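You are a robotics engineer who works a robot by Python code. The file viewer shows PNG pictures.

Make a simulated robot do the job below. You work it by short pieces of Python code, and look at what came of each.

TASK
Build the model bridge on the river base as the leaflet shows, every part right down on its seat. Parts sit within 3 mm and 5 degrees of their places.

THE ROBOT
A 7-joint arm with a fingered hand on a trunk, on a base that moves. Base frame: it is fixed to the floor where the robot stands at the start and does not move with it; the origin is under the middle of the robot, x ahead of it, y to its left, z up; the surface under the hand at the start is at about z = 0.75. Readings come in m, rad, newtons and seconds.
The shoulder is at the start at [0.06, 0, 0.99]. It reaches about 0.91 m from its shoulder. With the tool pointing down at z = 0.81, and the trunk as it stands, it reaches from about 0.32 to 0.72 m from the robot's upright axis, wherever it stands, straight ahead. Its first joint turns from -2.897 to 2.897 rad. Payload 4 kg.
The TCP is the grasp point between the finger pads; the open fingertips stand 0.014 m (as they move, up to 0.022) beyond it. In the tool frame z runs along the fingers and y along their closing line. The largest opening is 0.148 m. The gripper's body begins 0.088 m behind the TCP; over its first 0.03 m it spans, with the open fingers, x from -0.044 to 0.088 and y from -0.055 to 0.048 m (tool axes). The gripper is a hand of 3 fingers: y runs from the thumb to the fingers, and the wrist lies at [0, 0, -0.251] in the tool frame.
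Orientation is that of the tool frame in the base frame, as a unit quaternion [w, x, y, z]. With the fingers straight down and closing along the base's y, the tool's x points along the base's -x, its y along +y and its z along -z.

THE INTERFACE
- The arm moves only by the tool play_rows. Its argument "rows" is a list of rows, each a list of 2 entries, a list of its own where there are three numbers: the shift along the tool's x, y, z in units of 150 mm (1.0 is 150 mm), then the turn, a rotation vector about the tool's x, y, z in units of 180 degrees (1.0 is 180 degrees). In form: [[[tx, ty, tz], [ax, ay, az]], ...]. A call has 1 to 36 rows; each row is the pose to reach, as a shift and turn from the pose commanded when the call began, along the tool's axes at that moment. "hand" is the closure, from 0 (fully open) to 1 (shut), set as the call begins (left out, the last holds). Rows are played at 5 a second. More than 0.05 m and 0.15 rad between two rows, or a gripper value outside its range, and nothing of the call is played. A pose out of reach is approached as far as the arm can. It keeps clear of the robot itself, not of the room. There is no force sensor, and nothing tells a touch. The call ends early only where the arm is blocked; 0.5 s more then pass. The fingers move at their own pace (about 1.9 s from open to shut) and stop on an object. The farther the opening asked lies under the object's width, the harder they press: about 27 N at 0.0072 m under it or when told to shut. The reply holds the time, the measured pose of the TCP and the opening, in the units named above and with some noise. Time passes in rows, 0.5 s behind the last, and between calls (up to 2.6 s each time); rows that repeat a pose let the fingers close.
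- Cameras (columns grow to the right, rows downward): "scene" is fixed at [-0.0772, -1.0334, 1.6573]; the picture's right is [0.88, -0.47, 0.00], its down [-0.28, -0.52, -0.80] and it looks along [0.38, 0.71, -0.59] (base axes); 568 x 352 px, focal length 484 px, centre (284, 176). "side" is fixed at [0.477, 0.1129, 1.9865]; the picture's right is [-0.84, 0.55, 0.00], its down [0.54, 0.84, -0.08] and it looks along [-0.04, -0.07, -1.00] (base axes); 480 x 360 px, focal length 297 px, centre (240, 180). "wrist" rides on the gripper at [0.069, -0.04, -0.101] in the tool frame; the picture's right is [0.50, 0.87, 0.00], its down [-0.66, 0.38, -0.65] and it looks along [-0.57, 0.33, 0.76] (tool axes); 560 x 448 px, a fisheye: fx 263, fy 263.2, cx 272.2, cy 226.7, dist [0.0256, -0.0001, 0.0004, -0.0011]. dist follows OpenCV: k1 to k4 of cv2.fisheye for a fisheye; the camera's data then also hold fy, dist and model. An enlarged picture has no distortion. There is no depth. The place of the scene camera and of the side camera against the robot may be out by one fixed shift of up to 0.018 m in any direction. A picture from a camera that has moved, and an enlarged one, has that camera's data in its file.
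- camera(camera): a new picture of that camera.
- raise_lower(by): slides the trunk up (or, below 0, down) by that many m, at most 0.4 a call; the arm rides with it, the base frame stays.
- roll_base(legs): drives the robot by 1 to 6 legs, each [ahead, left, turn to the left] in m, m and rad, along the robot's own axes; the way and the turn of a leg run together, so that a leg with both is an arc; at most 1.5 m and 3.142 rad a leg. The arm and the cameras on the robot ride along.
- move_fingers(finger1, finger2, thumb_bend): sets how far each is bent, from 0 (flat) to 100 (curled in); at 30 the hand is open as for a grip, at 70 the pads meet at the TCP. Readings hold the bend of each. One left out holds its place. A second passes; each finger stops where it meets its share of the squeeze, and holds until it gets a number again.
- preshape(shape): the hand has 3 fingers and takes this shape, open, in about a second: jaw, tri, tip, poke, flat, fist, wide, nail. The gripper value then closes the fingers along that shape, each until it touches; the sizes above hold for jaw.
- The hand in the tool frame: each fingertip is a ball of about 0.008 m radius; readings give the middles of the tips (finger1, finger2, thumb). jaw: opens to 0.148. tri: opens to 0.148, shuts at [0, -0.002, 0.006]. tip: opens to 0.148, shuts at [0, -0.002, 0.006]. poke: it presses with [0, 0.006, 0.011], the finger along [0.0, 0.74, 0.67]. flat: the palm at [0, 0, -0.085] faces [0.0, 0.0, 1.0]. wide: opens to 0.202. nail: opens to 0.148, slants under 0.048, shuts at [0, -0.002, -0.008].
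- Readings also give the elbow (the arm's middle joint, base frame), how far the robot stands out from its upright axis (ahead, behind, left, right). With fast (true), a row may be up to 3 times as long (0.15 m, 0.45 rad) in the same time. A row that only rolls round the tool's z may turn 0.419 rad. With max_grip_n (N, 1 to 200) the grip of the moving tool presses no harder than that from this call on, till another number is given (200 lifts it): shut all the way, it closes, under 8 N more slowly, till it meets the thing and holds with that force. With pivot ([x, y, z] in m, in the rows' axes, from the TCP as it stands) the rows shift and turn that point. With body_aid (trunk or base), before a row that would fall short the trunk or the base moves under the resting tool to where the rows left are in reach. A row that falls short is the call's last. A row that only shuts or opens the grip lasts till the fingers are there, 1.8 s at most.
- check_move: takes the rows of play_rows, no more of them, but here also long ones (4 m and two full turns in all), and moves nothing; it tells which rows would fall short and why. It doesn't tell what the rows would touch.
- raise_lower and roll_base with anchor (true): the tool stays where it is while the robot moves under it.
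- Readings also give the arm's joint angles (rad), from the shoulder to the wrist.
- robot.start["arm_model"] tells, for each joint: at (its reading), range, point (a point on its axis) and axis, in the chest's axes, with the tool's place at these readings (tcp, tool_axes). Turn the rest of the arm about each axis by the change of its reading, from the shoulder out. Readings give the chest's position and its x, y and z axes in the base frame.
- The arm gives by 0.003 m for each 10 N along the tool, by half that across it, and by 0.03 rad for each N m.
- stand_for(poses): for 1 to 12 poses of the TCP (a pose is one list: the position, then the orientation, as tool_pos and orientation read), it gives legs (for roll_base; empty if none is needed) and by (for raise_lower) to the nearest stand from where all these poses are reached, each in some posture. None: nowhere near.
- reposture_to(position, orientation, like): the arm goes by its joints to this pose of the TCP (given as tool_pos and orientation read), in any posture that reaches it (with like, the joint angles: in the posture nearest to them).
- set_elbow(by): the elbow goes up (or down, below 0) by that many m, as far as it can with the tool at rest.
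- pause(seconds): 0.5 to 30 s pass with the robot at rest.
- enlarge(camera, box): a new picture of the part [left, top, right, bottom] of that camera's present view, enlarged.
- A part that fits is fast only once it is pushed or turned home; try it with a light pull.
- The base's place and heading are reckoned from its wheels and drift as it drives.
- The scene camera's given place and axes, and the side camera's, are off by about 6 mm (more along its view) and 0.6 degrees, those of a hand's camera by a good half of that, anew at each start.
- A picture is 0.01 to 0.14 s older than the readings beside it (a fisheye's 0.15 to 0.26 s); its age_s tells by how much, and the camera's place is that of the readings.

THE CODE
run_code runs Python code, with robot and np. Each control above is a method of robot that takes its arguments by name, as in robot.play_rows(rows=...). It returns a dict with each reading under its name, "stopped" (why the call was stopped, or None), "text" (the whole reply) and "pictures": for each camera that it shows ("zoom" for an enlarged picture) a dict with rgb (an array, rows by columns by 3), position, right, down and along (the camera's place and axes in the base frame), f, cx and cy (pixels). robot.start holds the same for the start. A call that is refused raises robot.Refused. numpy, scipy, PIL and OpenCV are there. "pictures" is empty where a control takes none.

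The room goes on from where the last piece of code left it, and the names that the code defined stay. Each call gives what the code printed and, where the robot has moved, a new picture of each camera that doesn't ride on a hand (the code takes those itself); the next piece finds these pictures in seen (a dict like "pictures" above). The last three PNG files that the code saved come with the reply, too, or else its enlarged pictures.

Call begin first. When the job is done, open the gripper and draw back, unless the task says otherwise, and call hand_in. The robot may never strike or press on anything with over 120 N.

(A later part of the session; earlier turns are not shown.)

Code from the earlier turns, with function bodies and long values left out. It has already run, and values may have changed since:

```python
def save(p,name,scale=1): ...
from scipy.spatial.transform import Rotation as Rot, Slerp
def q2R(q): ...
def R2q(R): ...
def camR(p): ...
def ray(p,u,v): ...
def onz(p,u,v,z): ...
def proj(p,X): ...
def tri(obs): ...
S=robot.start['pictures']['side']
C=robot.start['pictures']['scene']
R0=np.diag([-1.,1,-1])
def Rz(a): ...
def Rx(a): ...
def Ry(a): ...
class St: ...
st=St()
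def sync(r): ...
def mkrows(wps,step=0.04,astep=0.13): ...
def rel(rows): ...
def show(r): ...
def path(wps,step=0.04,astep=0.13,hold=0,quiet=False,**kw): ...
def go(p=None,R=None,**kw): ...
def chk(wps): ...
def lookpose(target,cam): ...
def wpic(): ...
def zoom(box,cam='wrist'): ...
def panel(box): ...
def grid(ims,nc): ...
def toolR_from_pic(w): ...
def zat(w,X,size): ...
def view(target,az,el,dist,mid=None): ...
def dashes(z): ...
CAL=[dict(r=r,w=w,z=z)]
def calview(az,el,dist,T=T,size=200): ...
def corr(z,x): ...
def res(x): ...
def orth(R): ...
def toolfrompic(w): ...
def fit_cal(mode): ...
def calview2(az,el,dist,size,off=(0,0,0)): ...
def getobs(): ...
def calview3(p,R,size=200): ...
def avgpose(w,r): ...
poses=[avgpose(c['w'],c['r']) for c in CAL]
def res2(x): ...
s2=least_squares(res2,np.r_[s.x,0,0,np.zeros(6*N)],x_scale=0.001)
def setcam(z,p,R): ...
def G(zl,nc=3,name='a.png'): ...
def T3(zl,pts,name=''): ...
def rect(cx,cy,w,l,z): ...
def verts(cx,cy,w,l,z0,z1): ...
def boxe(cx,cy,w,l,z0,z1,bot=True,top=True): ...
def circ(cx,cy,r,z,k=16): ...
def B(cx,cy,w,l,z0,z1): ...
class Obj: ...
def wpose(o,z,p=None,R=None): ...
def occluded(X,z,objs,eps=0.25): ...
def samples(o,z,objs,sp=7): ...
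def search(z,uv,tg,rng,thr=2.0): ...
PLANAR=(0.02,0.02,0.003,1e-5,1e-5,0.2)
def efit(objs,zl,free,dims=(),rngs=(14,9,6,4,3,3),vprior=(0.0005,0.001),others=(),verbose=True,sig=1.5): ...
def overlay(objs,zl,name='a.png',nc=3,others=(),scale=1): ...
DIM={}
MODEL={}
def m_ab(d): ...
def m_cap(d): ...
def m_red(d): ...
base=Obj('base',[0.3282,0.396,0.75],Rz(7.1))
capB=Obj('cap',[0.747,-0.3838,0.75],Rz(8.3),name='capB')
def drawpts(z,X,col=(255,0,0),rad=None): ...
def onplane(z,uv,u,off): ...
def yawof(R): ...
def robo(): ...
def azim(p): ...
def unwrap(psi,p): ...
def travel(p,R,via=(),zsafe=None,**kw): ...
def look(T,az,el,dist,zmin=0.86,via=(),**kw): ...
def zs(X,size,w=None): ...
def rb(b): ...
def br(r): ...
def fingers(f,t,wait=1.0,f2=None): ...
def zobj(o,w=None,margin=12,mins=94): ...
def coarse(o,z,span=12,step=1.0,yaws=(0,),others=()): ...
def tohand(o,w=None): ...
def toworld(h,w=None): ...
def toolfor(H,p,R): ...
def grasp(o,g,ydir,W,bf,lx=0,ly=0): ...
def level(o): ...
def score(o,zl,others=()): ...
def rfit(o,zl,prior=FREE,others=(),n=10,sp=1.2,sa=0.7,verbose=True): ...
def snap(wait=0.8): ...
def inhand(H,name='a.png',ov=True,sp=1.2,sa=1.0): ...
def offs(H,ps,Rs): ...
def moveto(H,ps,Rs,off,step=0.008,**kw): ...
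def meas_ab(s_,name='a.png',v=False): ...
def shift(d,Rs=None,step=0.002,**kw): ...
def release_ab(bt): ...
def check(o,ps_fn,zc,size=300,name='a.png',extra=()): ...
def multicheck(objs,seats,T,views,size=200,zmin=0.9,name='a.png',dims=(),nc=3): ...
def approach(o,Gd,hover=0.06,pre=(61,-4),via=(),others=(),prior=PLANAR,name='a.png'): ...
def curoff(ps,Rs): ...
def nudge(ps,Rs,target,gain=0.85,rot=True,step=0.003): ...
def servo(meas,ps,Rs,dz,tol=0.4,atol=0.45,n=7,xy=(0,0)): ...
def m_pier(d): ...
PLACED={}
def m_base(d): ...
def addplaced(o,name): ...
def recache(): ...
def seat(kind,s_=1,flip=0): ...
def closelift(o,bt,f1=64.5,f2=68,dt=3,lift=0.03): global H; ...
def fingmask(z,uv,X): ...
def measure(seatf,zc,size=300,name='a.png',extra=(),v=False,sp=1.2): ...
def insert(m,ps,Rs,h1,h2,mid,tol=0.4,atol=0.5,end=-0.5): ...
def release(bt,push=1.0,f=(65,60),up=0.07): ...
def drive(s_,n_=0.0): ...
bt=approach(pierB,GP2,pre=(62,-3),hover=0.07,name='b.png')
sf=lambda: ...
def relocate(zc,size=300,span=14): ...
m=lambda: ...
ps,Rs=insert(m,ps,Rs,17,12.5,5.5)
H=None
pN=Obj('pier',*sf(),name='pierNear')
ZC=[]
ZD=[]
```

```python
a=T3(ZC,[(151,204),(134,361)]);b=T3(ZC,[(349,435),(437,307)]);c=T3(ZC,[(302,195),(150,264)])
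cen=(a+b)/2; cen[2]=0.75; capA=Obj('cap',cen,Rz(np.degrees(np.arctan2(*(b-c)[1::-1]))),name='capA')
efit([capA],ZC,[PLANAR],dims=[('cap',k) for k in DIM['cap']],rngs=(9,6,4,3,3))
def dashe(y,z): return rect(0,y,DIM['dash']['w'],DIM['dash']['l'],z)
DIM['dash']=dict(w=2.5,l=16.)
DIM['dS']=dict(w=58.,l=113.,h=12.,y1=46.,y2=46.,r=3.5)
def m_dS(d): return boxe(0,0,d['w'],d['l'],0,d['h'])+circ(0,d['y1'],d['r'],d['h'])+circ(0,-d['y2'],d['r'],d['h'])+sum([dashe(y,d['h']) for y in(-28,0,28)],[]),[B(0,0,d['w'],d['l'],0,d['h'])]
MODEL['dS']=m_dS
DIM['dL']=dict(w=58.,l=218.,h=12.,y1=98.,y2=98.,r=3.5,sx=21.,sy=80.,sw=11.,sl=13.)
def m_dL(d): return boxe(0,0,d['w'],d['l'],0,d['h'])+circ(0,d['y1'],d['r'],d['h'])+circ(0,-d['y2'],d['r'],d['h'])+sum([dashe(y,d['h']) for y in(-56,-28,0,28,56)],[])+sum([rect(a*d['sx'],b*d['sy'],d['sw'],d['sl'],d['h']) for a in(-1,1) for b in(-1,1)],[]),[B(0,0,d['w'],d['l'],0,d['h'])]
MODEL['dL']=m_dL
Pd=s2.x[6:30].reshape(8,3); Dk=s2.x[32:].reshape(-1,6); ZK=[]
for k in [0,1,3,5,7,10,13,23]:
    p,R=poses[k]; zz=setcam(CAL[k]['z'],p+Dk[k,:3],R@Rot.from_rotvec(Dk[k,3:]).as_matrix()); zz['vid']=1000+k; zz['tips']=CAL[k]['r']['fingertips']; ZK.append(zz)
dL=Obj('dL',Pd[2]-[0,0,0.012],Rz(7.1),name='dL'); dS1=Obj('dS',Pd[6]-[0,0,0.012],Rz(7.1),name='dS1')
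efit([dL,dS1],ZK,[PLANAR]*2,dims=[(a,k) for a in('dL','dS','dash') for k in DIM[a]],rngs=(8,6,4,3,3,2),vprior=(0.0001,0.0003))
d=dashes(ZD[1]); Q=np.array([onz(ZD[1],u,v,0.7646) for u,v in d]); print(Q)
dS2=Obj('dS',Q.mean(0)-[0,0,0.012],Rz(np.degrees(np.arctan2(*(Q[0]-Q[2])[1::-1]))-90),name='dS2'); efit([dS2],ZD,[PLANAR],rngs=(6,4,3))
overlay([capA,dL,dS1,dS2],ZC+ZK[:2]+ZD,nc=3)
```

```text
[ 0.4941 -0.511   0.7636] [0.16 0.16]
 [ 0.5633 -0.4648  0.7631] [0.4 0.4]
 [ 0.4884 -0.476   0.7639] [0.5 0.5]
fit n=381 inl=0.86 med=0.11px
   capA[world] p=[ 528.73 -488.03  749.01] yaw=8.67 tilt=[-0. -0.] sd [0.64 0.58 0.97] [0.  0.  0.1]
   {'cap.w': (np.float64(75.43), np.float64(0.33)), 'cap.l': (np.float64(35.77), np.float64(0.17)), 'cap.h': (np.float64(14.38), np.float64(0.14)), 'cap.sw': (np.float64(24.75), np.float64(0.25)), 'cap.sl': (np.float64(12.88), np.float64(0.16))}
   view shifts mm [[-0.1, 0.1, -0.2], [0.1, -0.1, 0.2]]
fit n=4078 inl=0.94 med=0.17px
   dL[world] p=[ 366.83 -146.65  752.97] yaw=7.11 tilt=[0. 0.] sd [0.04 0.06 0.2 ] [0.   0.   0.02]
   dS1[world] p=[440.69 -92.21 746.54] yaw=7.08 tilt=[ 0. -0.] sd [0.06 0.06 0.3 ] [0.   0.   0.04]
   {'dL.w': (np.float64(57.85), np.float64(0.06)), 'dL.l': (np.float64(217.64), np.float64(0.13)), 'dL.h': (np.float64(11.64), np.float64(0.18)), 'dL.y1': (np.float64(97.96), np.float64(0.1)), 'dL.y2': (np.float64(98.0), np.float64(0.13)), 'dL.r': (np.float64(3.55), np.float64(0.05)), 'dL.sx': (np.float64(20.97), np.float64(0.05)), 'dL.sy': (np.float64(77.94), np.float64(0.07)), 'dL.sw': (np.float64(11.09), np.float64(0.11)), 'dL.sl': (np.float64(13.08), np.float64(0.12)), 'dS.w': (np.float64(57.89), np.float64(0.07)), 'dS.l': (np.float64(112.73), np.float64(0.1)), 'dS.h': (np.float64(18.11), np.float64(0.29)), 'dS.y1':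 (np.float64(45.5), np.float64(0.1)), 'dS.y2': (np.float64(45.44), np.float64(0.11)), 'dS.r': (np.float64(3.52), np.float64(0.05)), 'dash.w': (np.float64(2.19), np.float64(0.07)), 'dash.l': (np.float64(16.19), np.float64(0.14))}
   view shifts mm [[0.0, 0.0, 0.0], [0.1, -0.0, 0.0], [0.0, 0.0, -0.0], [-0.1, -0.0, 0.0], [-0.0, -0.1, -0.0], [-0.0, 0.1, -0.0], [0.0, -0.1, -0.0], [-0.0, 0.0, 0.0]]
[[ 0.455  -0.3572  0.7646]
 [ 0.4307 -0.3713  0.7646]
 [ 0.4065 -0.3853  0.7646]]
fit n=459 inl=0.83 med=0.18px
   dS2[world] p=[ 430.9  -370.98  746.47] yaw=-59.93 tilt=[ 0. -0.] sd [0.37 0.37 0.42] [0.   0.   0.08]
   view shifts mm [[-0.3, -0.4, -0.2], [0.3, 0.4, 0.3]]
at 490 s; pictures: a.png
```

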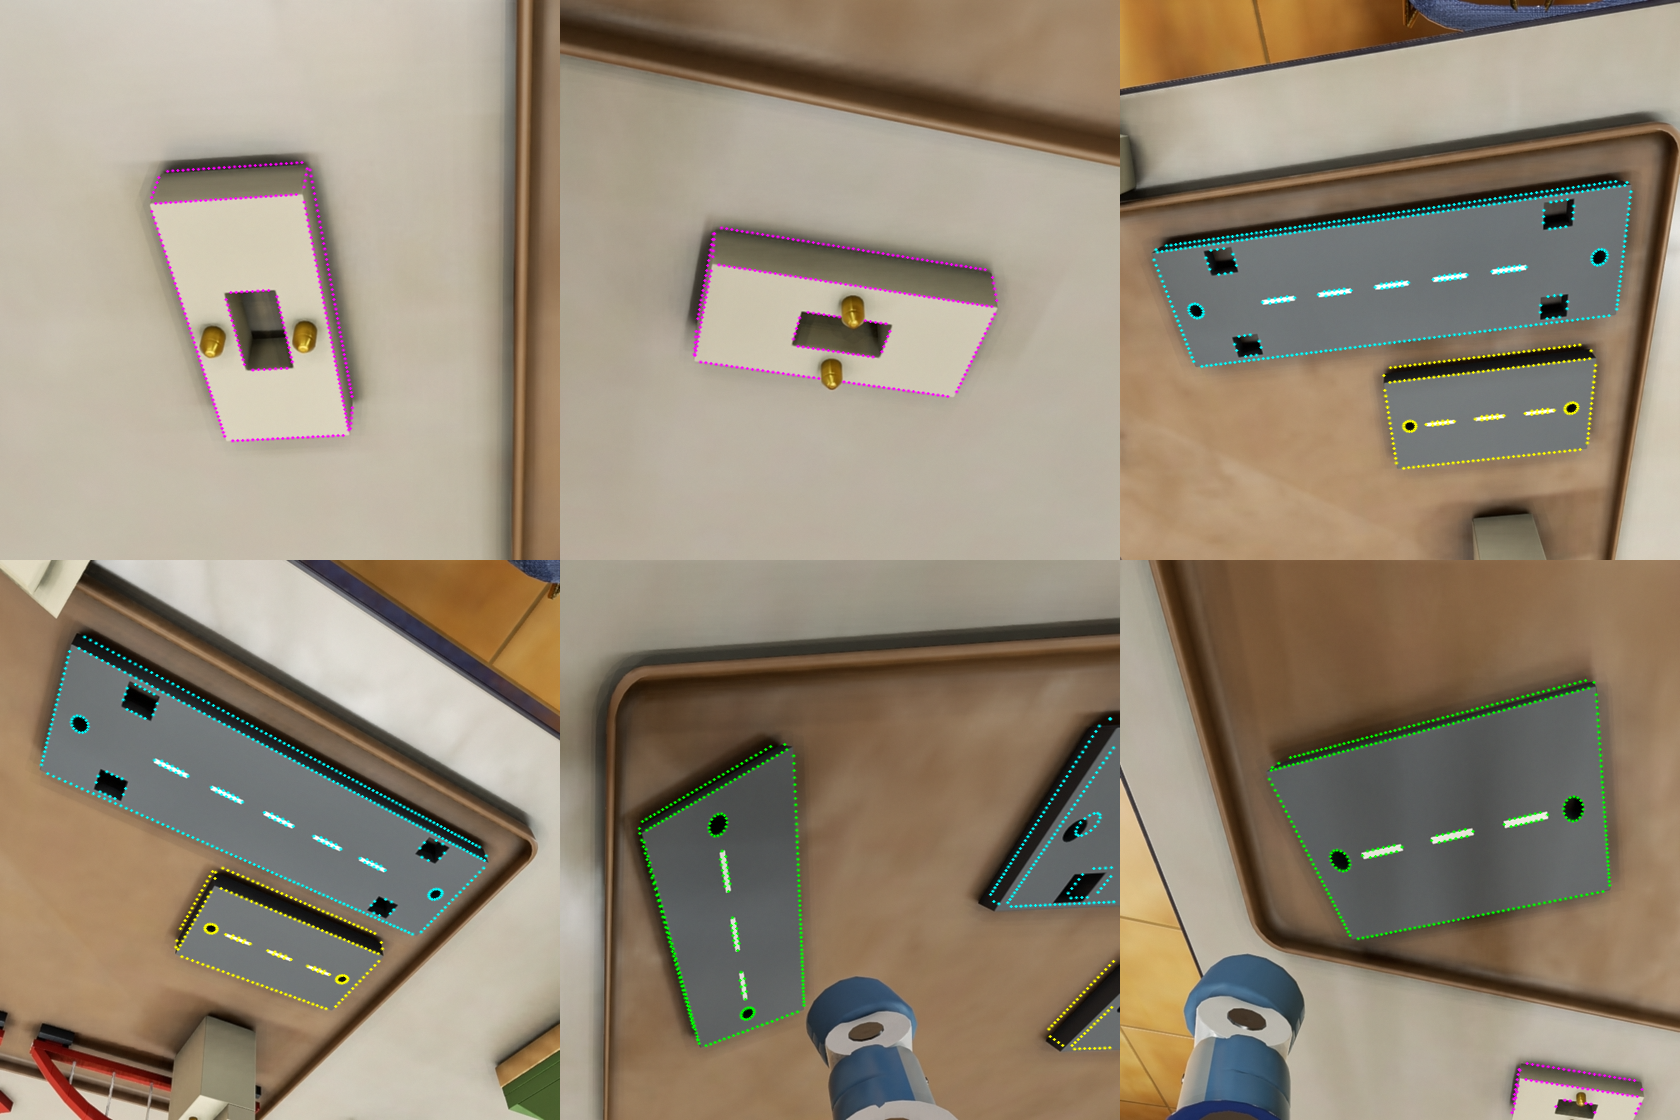

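```python
DIM['dS'].update(h=11.8,y1=45.5,y2=45.5); DIM['dL'].update(h=11.8,y1=98.,y2=98.,sy=78.,sx=21.,sw=11.,sl=13.)
dS1.p[2]=dS2.p[2]=dL.p[2]=0.7528
DIM['cap'].update(w=75.7,l=35.85,h=14.,sw=24.9,sl=12.95); capA.p[2]=0.7495
def m_ab(d,f=m_ab):
    E,O=f(d); return E,O[:2]+[B(0,12,6,6,d['h']-1,d['h']+8)]
MODEL['ab']=m_ab; recache()
GC=dict(g=(0,0,9.3),ydir=(0,1,0),W=36,bf=61)
bt=approach(capA,GC,pre=(56,-3),hover=0.05,name='b.png'); print(bt,st.last['tool_pos'])
save(zoom([360,240,440,315],'scene'),'c.png',1.3)
```

```text
fingers [56.0, 56.0, 50.0] [[29.1, 16.9, 6.1], [-29.7, 17.1, 5.5], [-0.2, -45.3, 5.8]] None
t 495.7 pos [ 0.5268 -0.473   0.8164] err mm [0.1 2.  1.6] rot err deg [ 0.01 -0.11 -0.07] w 0.053 bend [56.0, 56.0, 50.0] stopped None
[0.831, 0.614, 0.283, 1.672, -0.209, 0.883, -2.054]
fit n=247 inl=0.98 med=0.17px
   capA[world] p=[ 529.75 -488.27  749.25] yaw=8.67 tilt=[-0.  0.] sd [0.07 0.05 0.17] [0.   0.   0.08]
   score 0.85 agree 6/10 moved [ 1.03 -0.23 -0.25]
t 498.0 pos [ 0.5287 -0.4775  0.7663] err mm [ 0.9 -2.3 -0.2] rot err deg [ 0.01 -0.11 -0.07] w 0.053 bend [56.0, 56.0, 50.0] stopped None
fit n=243 inl=0.94 med=0.16px
   capA[world] p=[ 530.15 -489.42  748.16] yaw=8.66 tilt=[0. 0.] sd [0.07 0.05 0.13] [0.   0.   0.08]
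   score 0.84 agree 4/10 moved [ 0.4  -1.15 -1.09]
left to go [ 0.0839 -0.0511 -2.3537]
53.41891891891892 [0.5271, -0.4752, 0.7643]
at 499 s; pictures: scene, side, b.png, c.png
```

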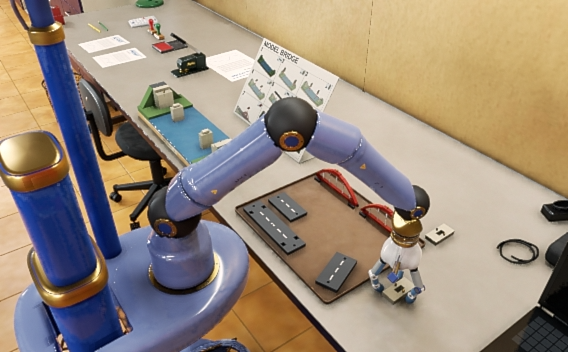

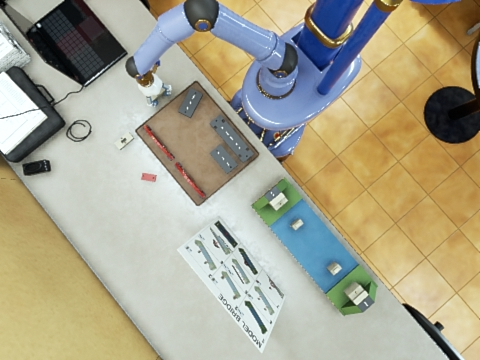

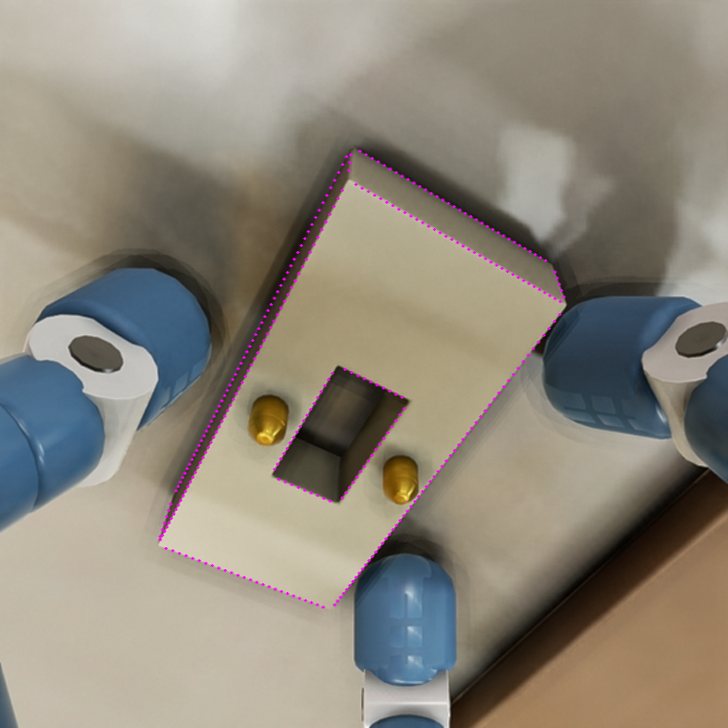

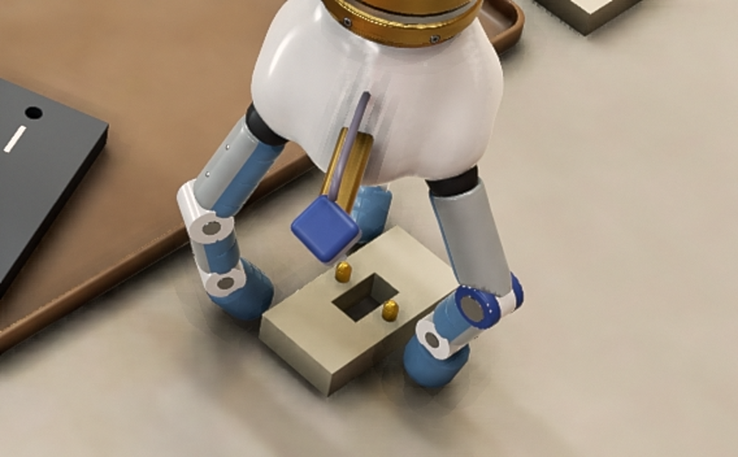

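```python
z=closelift(capA,bt,f1=59.5,f2=63,dt=3)
```

```text
fingers [58.0, 58.0, 52.0] [[25.2, 14.8, 5.1], [-26.3, 14.5, 6.5], [-0.3, -41.3, 5.8]] None
fingers [63.0, 64.0, 56.0] [[18.6, 11.6, 7.2], [-14.8, 12.1, 6.9], [-0.2, -35.1, 6.6]] None
capA[tool] p=[ -0.74 -14.36  17.23] yaw=179.96 tilt=[ 0.07 -0.02]
fit n=248 inl=0.95 med=0.20px
   capA[tool] p=[  0.64 -11.6   17.71] yaw=179.05 tilt=[0.23 0.42] sd [0.08 0.07 0.13] [0.24 0.14 0.08]
   score 0.84 agree 1/10 moved [1.38 2.76 0.48]
   world capA[world] p=[ 528.37 -486.89  747.67] yaw=9.56 tilt=[ 0.22 -0.41]
t 505.7 pos [ 0.5281 -0.4769  0.7948] err mm [ 0.8 -1.6 -0.6] rot err deg [-0.04 -0.1   0.1 ] w 0.0347 bend [63.0, 64.0, 56.0] stopped None
fit n=246 inl=0.96 med=0.18px
   capA[tool] p=[  0.75 -11.62  17.75] yaw=178.59 tilt=[0.09 0.2 ] sd [0.08 0.07 0.13] [0.24 0.14 0.07]
   score 0.84 agree 7/10 moved [ 0.11 -0.02  0.04]
   world capA[world] p=[ 529.18 -487.9   776.95] yaw=10.11 tilt=[ 0.1  -0.15]
at 507 s; pictures: scene, side, a.png
```

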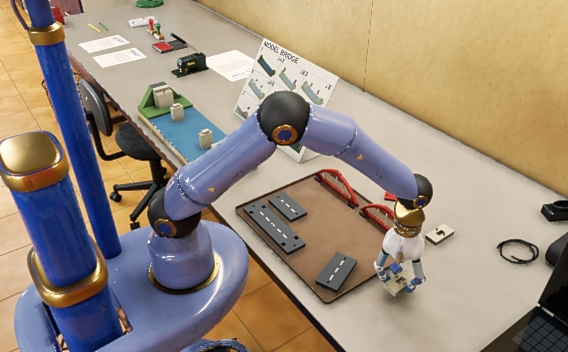

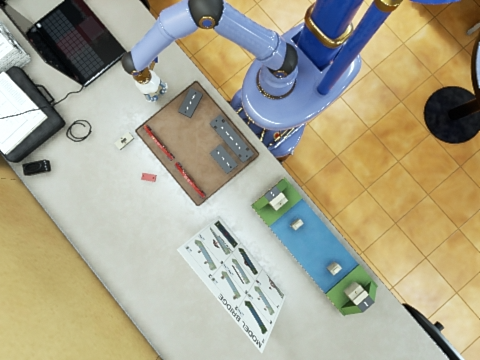

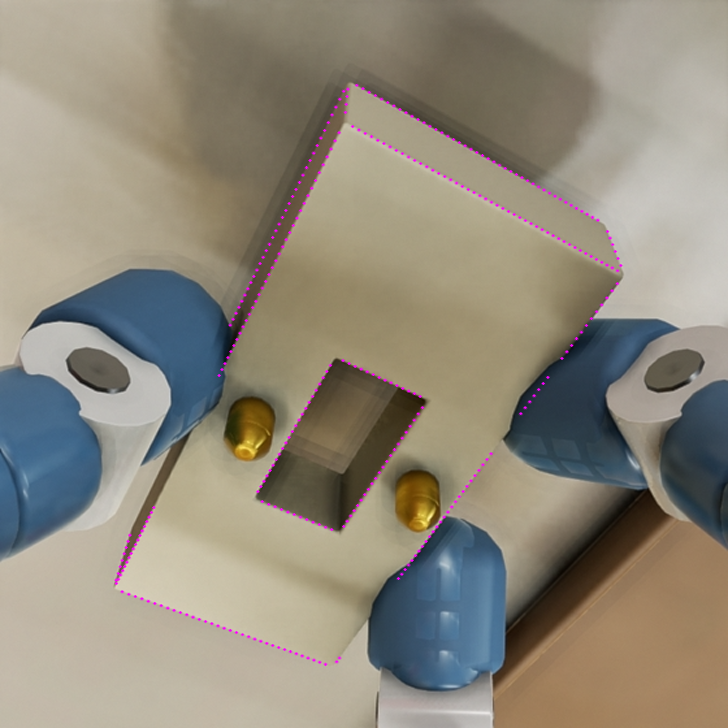

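```python
def on(name,off,flip=0,lev=True):
    kind,p,R=PLACED[name]; q=p+R@np.array(off,float)
    yaw=np.degrees(np.arctan2(R[1,0],R[0,0])); yaw=(yaw+90)%180-90
    return base.at(q),base.R@Rz(yaw+flip)
sf=lambda:on('pierNear',(0,0,DIM['pier']['h']))
level(base); base.p[2]=0.7497; ps,Rs=sf(); pt,Rt=toolfor(H,ps+[0,0,0.05],Rs); print(pt,yawof(Rt))
go(st.p+[0,0,0.15],step=0.03,quiet=True)
r=travel(pt,Rt,via=[(0.46,-0.2,0.95),(0.39,0.1,0.95),(pt[0],pt[1],0.94)],step=0.03); print(r['joint angles'])
m=lambda:measure(sf,base.at((0,-130,60)))
ps,Rs=m()
moveto(H,ps,Rs,(0,0,20),step=0.01); ps,Rs=m()
```

```text
[0.3428 0.2947 0.9011] 5.386323531174164
t 514.5 pos [0.3398 0.2912 0.9018] err mm [-3.  -3.5  0.7] rot err deg [0.32 0.04 0.11] w 0.0342 bend [63.0, 65.0, 56.0] stopped None
[-0.703, 0.869, 0.634, 1.035, -0.475, 1.368, -0.288]
0.85 capA[tool] p=[  0.56 -11.5   17.59] yaw=177.08 tilt=[0.43 0.12] 0.78 base[world] p=[329.55 391.35 750.23] yaw=7.04 tilt=[ 0.04 -0.04]
  >> offset from seat mm [-2.05 -1.71 49.19] deg [0.65 0.11 1.65]
0.84 capA[tool] p=[  0.58 -11.51  17.56] yaw=177.05 tilt=[0.36 0.14] 0.78 base[world] p=[328.78 390.72 751.19] yaw=7.15 tilt=[ 0.09 -0.12]
  >> offset from seat mm [-0.52  0.82 21.28] deg [-0.31  0.09  0.02]
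at 517 s; pictures: scene, side, a.png
```

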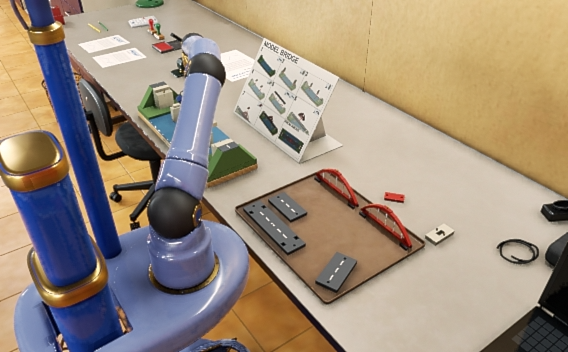

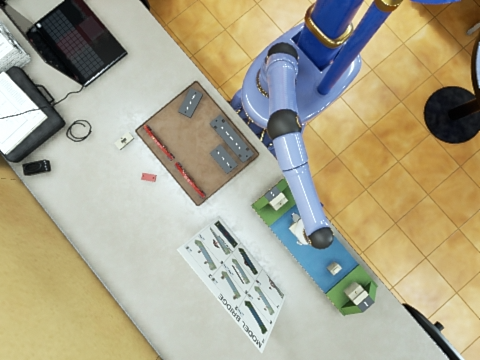

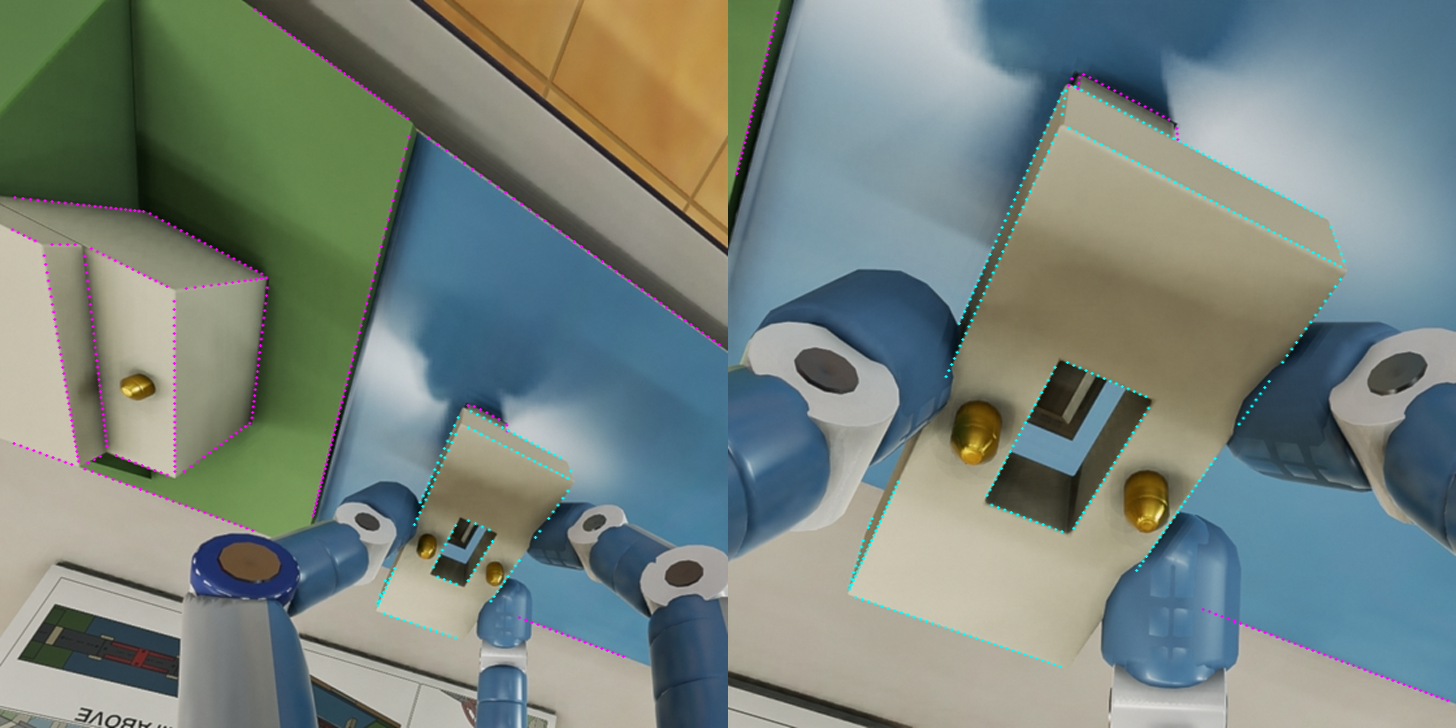

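```python
ps,Rs=insert(m,ps,Rs,15,12,5)
```

```text
0.85 capA[tool] p=[  0.56 -11.51  17.57] yaw=177.05 tilt=[0.34 0.16] 0.79 base[world] p=[329.69 391.93 750.24] yaw=7.12 tilt=[ 0.04 -0.14]
  >> offset from seat mm [ 0.64  0.63 15.14] deg [-0.25  0.08  0.06]
0.8 capA[tool] p=[  0.68 -11.54  17.43] yaw=177.04 tilt=[0.33 0.03] 0.79 base[world] p=[329.06 391.67 750.11] yaw=7.13 tilt=[ 0.02 -0.13]
  >> offset from seat mm [ 0.13 -0.29 11.62] deg [-0.27  0.24  0.06]
aligned True
0.84 capA[tool] p=[  0.56 -11.52  17.58] yaw=177.04 tilt=[0.34 0.14] 0.8 base[world] p=[328.96 392.13 749.73] yaw=7.06 tilt=[-0.02 -0.08]
  >> offset from seat mm [0.49 0.36 5.2 ] deg [-0.22  0.14  0.08]
0.84 capA[tool] p=[  0.47 -11.51  17.56] yaw=177.01 tilt=[0.41 0.5 ] 0.8 base[world] p=[329.24 392.07 749.88] yaw=7.09 tilt=[ 0.08 -0.16]
  >> offset from seat mm [-0.08 -0.19 -0.21] deg [-0.18 -0.24  0.12]
at 524 s; pictures: scene, side, a.png
```

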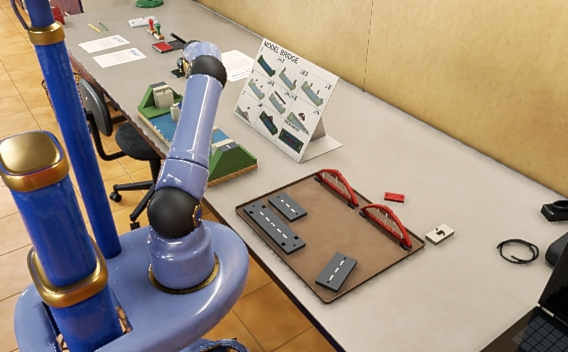

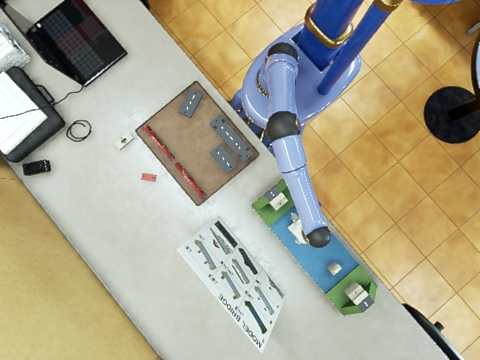

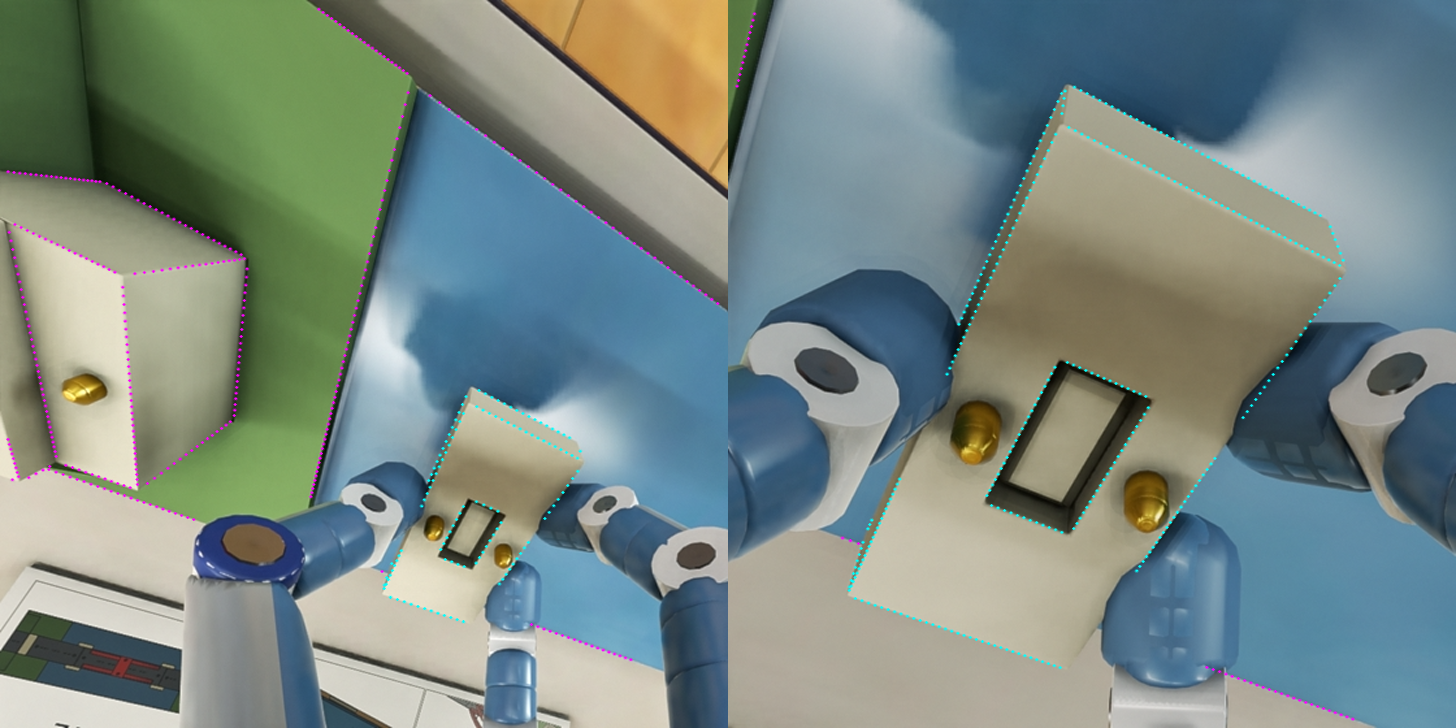

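```python
release(bt,push=0.4,f=(60,55),up=0.1); H=None
fingers(35,35,wait=0)
def nominal(kind,s_=1,flip=0):
    z0={'pier':83.8-DIM['pier']['h'],'cap':83.8,'dS':97.8,'dL':97.8}[kind]; y={'pier':110,'cap':110,'dS':167.5,'dL':0}[kind]
    return base.at((0,s_*y,z0)),base.R@Rz(flip)
del PLACED['pierNear']; recache()
cN=Obj('cap',*nominal('cap',-1),name='capNear')
zl=multicheck([pN,cN],[lambda:nominal('pier',-1),lambda:nominal('cap',-1)],base.at((0,-125,70)),[(0,50,0.27),(45,50,0.27),(85,50,0.27)],size=200)
addplaced(pN,'pierNear'); addplaced(cN,'capNear')
```

```text
fingers [60.0, 60.0, 52.0] [[22.5, 13.5, 5.7], [-23.6, 14.7, 5.8], [0.3, -42.4, 6.4]] None
fingers [55.0, 55.0, 48.0] [[30.9, 17.0, 6.1], [-31.5, 17.5, 6.0], [0.2, -49.3, 6.0]] None
fingers [35.0, 35.0, 35.0] [[62.6, 35.5, 6.4], [-62.7, 36.0, 6.2], [0.1, -73.8, 6.3]] None
look 0 50 0.27 [0.275 0.268 0.951] None [-0.906, 0.569, 0.483, 1.363, -0.555, 1.271, 0.576]
look 45 50 0.27 [0.296 0.219 0.951] None [-0.548, 0.372, 0.684, 1.712, -0.464, 0.944, -0.288]
look 85 50 0.27 [0.338 0.199 0.951] None [-0.138, 0.447, 0.953, 1.721, -0.33, 0.901, -1.234]
base[world] p=[330.29 391.77 749.59] yaw=7.02 tilt=[-0. -0.]
pierNear offset mm [-0.31  0.22  0.04] deg [-0.28  0.21 -0.11] score 0.83
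capNear offset mm [-0.59  0.   -0.06] deg [ 0.25 -0.08 -0.68] score 0.88
at 539 s; pictures: scene, side, a.png
```

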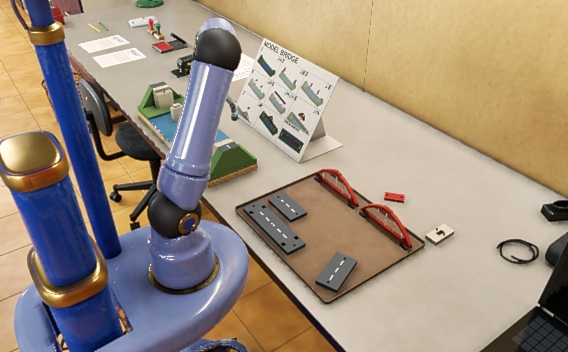

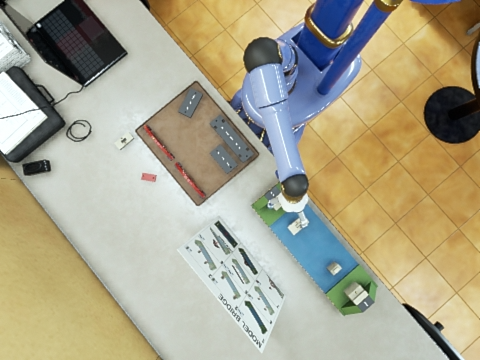

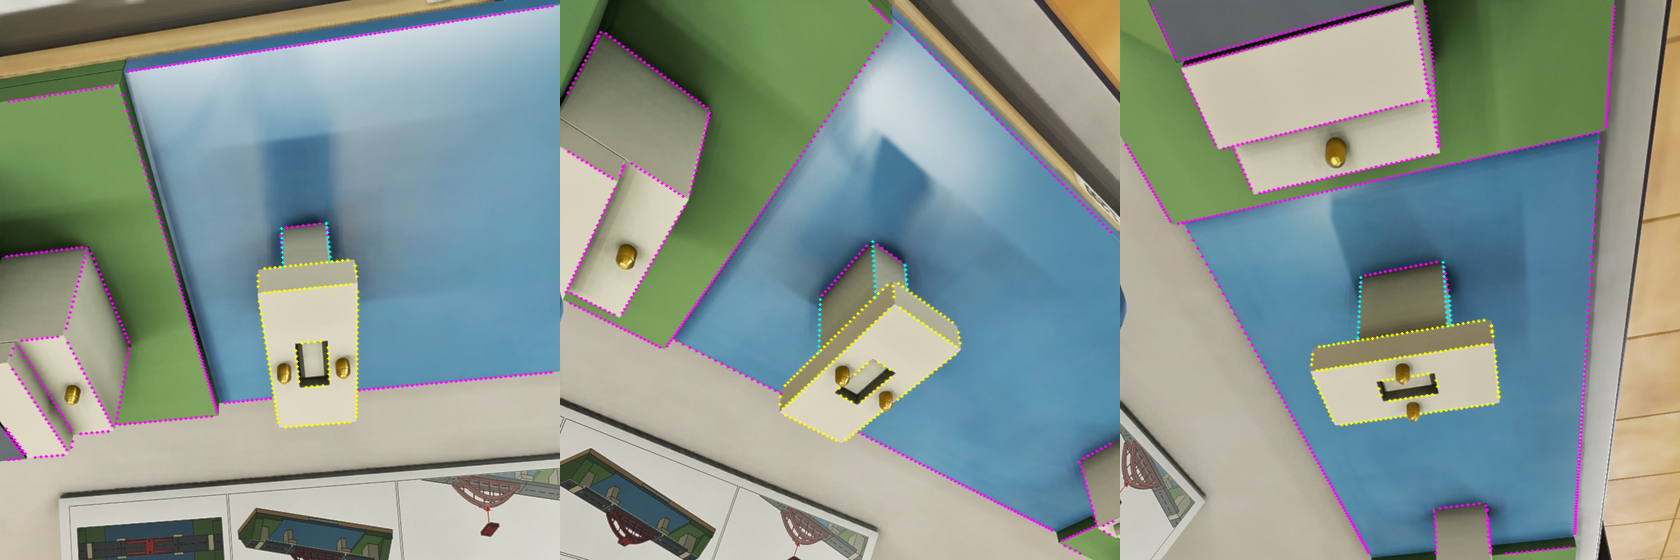

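```python
r=travel([0.47,-0.2,1.0],Rz(0)@R0,via=[(0.38,0.1,1.0)])
drive(-0.40,0.01)
capB.p=np.array([0.7495,-0.3868,0.7495])
w=look((0.745,-0.385,0.76),10,55,0.27,zmin=0.87,via=[(0.64,-0.38,0.97)]); z=zobj(capB,margin=30)
coarse(capB,z,span=14); rfit(capB,[z],PLANAR); overlay([capB],[z],nc=1)
```

```text
t 541.7 pos [ 0.4729 -0.2003  1.0015] err mm [ 2.9 -0.3  1.5] rot err deg [ 0.11 -0.   -0.  ] w 0.1111 bend [35.0, 35.0, 35.0] stopped None
drove [0.0567, -0.3941, 0.133] [0.499, -0.3452, 1.0029] None [-0.424, 0.166] [0.569, 0.089, 0.585, 1.822, -0.052, 1.244, -1.412]
look 10 55 0.27 [ 0.689 -0.395  0.897] None [0.443, 0.616, 0.417, 1.443, -0.253, 0.948, -1.079]
coarse 7.9 [-1. -3.  0.] 0
fit n=164 inl=0.87 med=0.12px
   capB[world] p=[ 749.54 -389.87  748.78] yaw=8.17 tilt=[0. 0.] sd [0.25 0.06 0.36] [0.   0.   0.12]
   score 0.83 agree 8/10 moved [ 1.04 -0.07 -0.72]
at 546 s; pictures: scene, side, a.png
```

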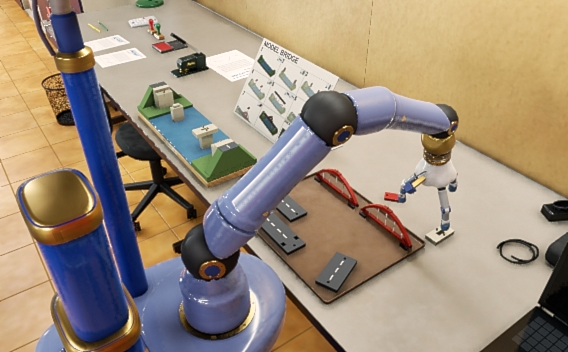

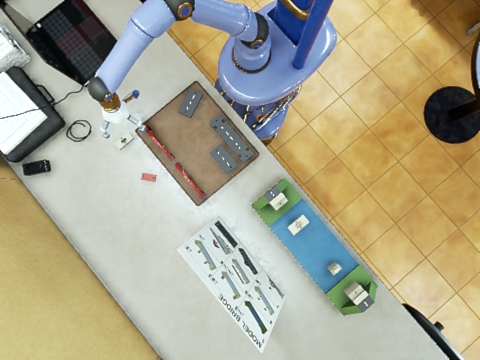

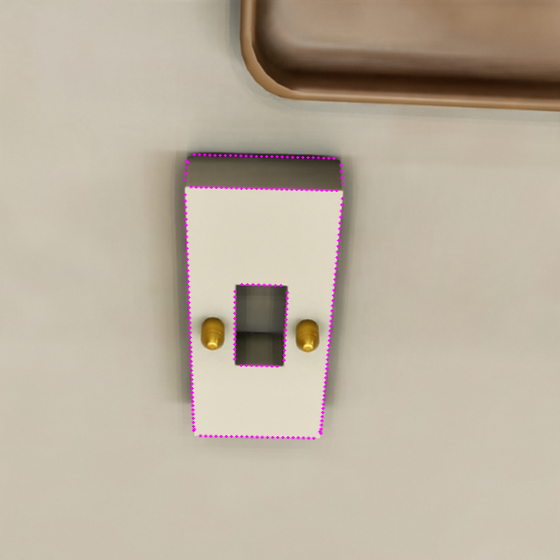

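```python
bt=approach(capB,GC,pre=(56,-3),hover=0.05,name='b.png'); print(bt,st.last['tool_pos'])
z=closelift(capB,bt,f1=59.5,f2=62.5,dt=2.5)
```

```text
fingers [56.0, 56.0, 50.0] [[30.1, 16.6, 5.4], [-30.0, 17.3, 6.3], [-0.8, -44.9, 5.7]] None
t 549.3 pos [ 0.7475 -0.375   0.8171] err mm [-0.2  1.8  3. ] rot err deg [0.22 0.13 0.09] w 0.0539 bend [56.0, 56.0, 50.0] stopped None
[0.284, 1.075, 0.445, 0.826, -0.398, 1.307, -1.536]
fit n=244 inl=0.98 med=0.18px
   capB[world] p=[ 749.1  -389.73  748.57] yaw=8.18 tilt=[ 0. -0.] sd [0.07 0.05 0.18] [0.   0.   0.09]
   score 0.84 agree 7/10 moved [-0.43  0.14 -0.21]
t 551.5 pos [ 0.7462 -0.3781  0.7647] err mm [-1.  -1.4 -1.2] rot err deg [-0.25  0.33  0.08] w 0.0539 bend [56.0, 56.0, 50.0] stopped None
fit n=239 inl=0.96 med=0.17px
   capB[world] p=[ 749.35 -389.35  747.66] yaw=8.20 tilt=[ 0. -0.] sd [0.07 0.05 0.14] [0.   0.   0.08]
   score 0.86 agree 5/10 moved [ 0.25  0.38 -0.92]
left to go [ 0.8327  1.0924 -2.3779]
53.41891891891892 [0.7481, -0.377, 0.7649]
fingers [59.0, 59.0, 52.0] [[24.0, 15.2, 7.1], [-24.9, 13.6, 5.8], [-0.6, -40.9, 5.7]] None
fingers [58.0, 61.0, 56.0] [[26.7, 13.6, 4.8], [-20.9, 14.2, 5.8], [-0.2, -32.8, 6.0]] None
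capB[tool] p=[  0.43 -13.52  16.62] yaw=179.91 tilt=[-0.02 -0.48]
fit n=205 inl=0.79 med=0.23px
   capB[tool] p=[ -0.29 -11.68  16.5 ] yaw=-179.82 tilt=[-0.22  0.14] sd [0.12 0.13 0.21] [0.37 0.18 0.13]
   score 0.49 agree 1/10 moved [-0.72  1.84 -0.12]
   world capB[world] p=[ 749.81 -387.43  747.78] yaw=7.93 tilt=[-0.12 -0.64]
t 559.8 pos [ 0.747  -0.3779  0.7959] err mm [-0.7 -2.   1.6] rot err deg [0.06 0.02 0.04] w 0.0392 bend [58.0, 61.0, 56.0] stopped None
fit n=250 inl=0.96 med=0.18px
   capB[tool] p=[-0.25 -9.73 16.36] yaw=-179.63 tilt=[-0.79 -0.19] sd [0.09 0.07 0.14] [0.22 0.15 0.07]
   score 0.81 agree 2/10 moved [ 0.04  1.95 -0.13]
   world capB[world] p=[ 749.53 -386.8   777.81] yaw=7.77 tilt=[-0.72 -0.42]
at 561 s; pictures: scene, side, b.png, a.png
```

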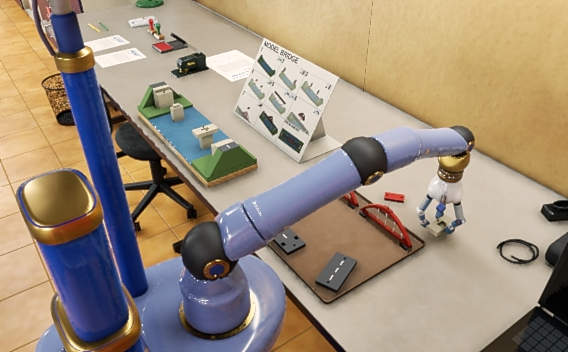

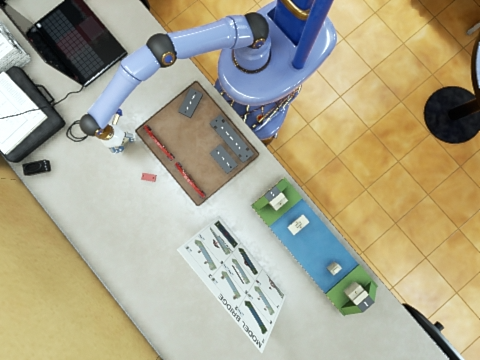

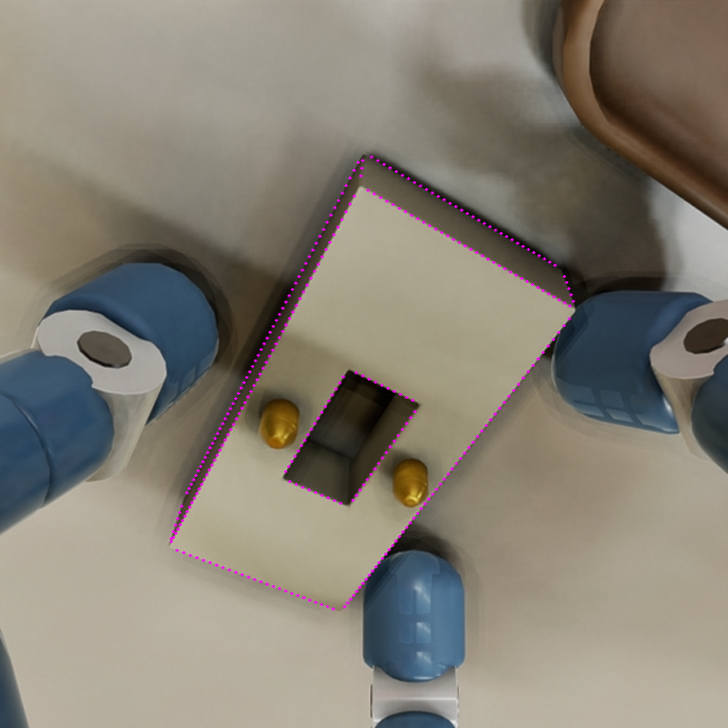

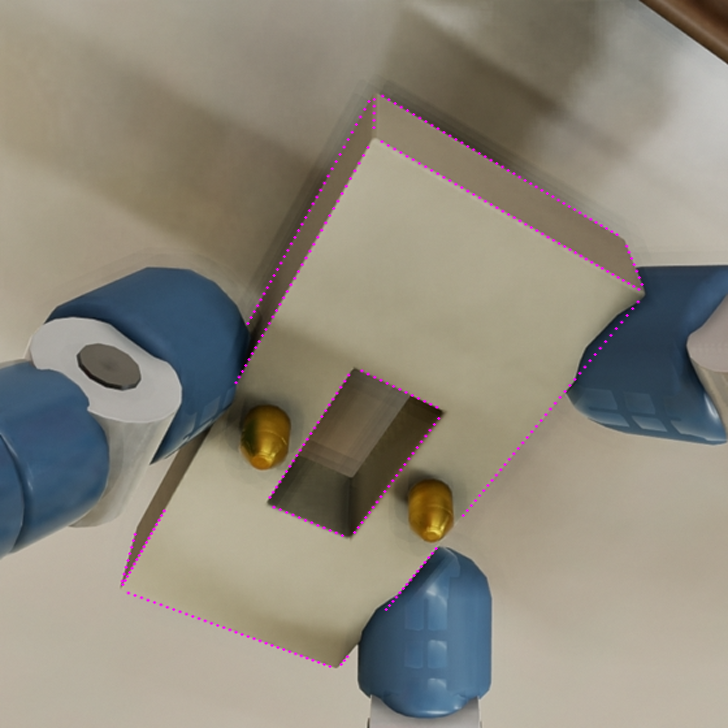

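```python
go(st.p+[-0.01,0,0.12],step=0.02,quiet=True)
r=travel([0.47,-0.33,0.97],Rz(7)@R0,step=0.03)
drive(0.08,0.0)
z=inhand(H,ov=False)
sf=lambda:on('pierFar',(0,0,DIM['pier']['h']))
level(base); base.p[2]=0.7497; ps,Rs=sf(); pt,Rt=toolfor(H,ps+[0,0,0.07],Rs); print(pt,yawof(Rt))
r=travel(pt,Rt,via=[(0.36,0.3,0.97),(pt[0],pt[1],0.96)],step=0.03); print(r['joint angles'])
relocate(base.at((0,130,60)),span=16)
m=lambda:measure(sf,base.at((0,130,60)))
ps,Rs=m()
```

```text
t 565.1 pos [ 0.4693 -0.3296  0.9709] err mm [-0.7  0.4  0.9] rot err deg [-0.34 -0.14  0.22] w 0.0394 bend [58.0, 60.0, 56.0] stopped None
drove [-0.0097, 0.0777, 0.144] [0.4001, 0.1468, 0.9699] None [-0.424, 0.166] [0.56, 0.035, 0.607, 1.977, -0.023, 1.136, -1.508]
fit n=260 inl=0.96 med=0.17px
   capB[tool] p=[-0.39 -9.73 16.08] yaw=-179.47 tilt=[-0.76 -0.29] sd [0.09 0.06 0.13] [0.22 0.13 0.07]
   score 0.84 agree 8/10 moved [-0.15  0.   -0.28]
   world capB[world] p=[402.45 137.38 953.59] yaw=7.20 tilt=[-0.9  0.2]
[0.3151 0.5103 0.9199] 7.503604767657054
t 573.0 pos [0.3142 0.5096 0.9194] err mm [-0.9 -0.7 -0.5] rot err deg [-0.31 -0.01  0.06] w 0.0395 bend [58.0, 60.0, 56.0] stopped None
[-0.34, 0.592, 0.785, 1.517, -0.436, 1.204, -0.368]
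coarse 7.61 [0. 4. 0.] 0
0.78 capB[tool] p=[-0.69 -9.69 16.28] yaw=-179.34 tilt=[-0.73 -0.38] 0.77 base[world] p=[329.35 393.99 751.01] yaw=6.74 tilt=[-0.24  0.16]
  >> offset from seat mm [-1.61 -2.53 70.08] deg [-0.05 -0.06  0.26]
at 575 s; pictures: scene, side, a.png
```

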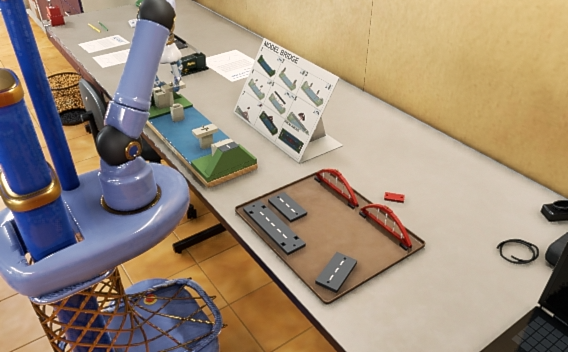

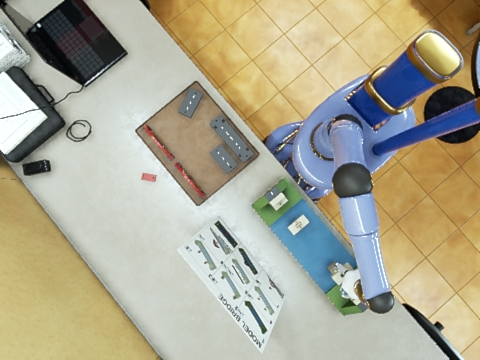

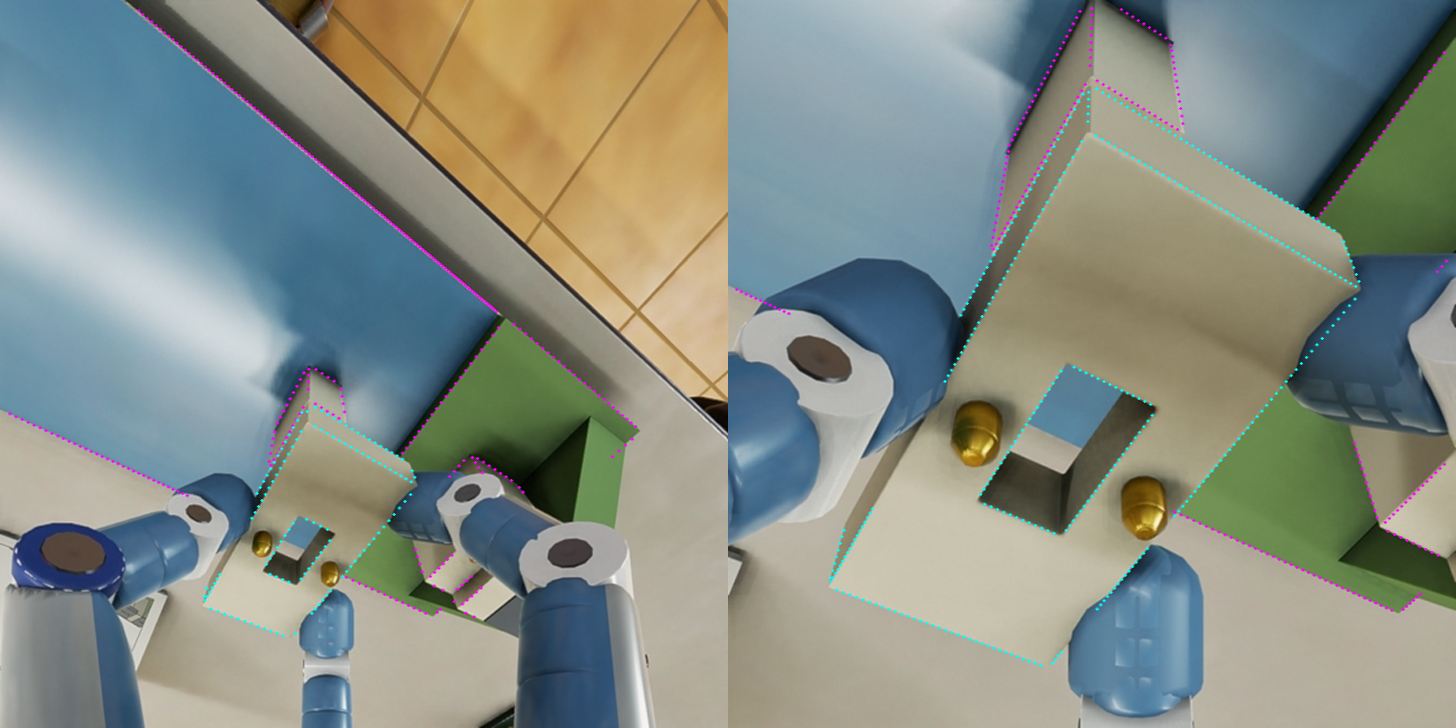

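```python
m=lambda:measure(sf,[base.at((0,150,60)),base.at((0,-80,60))],size=280)
moveto(H,ps,Rs,(0,0,22),step=0.012); ps,Rs=m()
ps,Rs=insert(m,ps,Rs,15,12,5)
```

```text
0.77 capB[tool] p=[-0.74 -9.69 16.37] yaw=-179.31 tilt=[-0.88 -0.35] 0.76 base[world] p=[330.23 395.25 749.75] yaw=6.95 tilt=[0.09 0.06]
  >> offset from seat mm [ 1.68  0.36 21.33] deg [-0.01 -0.29 -0.36]
0.75 capB[tool] p=[-0.7  -9.7  16.29] yaw=-179.31 tilt=[-0.85 -0.44] 0.79 base[world] p=[330.14 394.25 749.74] yaw=6.89 tilt=[-0.04  0.07]
  >> offset from seat mm [-0.59 -0.03 15.45] deg [0.26 0.17 0.15]
0.74 capB[tool] p=[-0.7  -9.71 16.28] yaw=-179.34 tilt=[-0.86 -0.47] 0.82 base[world] p=[329.63 394.33 749.63] yaw=6.91 tilt=[-0.03  0.12]
  >> offset from seat mm [-0.88  0.   12.04] deg [-0.14  0.5   0.18]
0.76 capB[tool] p=[-0.69 -9.71 16.28] yaw=-179.33 tilt=[-0.86 -0.45] 0.84 base[world] p=[330.05 394.41 750.98] yaw=6.86 tilt=[-0.11  0.12]
  >> offset from seat mm [ 0.73 -1.03 12.5 ] deg [-0.41  0.11  0.17]
0.76 capB[tool] p=[-0.7  -9.7  16.29] yaw=-179.32 tilt=[-0.86 -0.42] 0.8 base[world] p=[329.88 394.67 749.49] yaw=6.87 tilt=[0.02 0.1 ]
  >> offset from seat mm [ 0.15  0.2  11.5 ] deg [-0.04 -0.24  0.16]
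aligned True
0.76 capB[tool] p=[-0.7  -9.71 16.29] yaw=-179.33 tilt=[-0.89 -0.44] 0.84 base[world] p=[329.67 394.79 750.41] yaw=6.84 tilt=[-0.09  0.08]
  >> offset from seat mm [0.55 0.44 5.48] deg [-0.04 -0.17  0.17]
0.77 capB[tool] p=[-0.72 -9.7  16.32] yaw=-179.33 tilt=[-0.88 -0.4 ] 0.87 base[world] p=[330.47 394.72 750.1 ] yaw=6.90 tilt=[0.01 0.1 ]
  >> offset from seat mm [ 0.79  0.93 -0.46] deg [-0.03 -0.23  0.17]
at 586 s; pictures: scene, side, a.png
```

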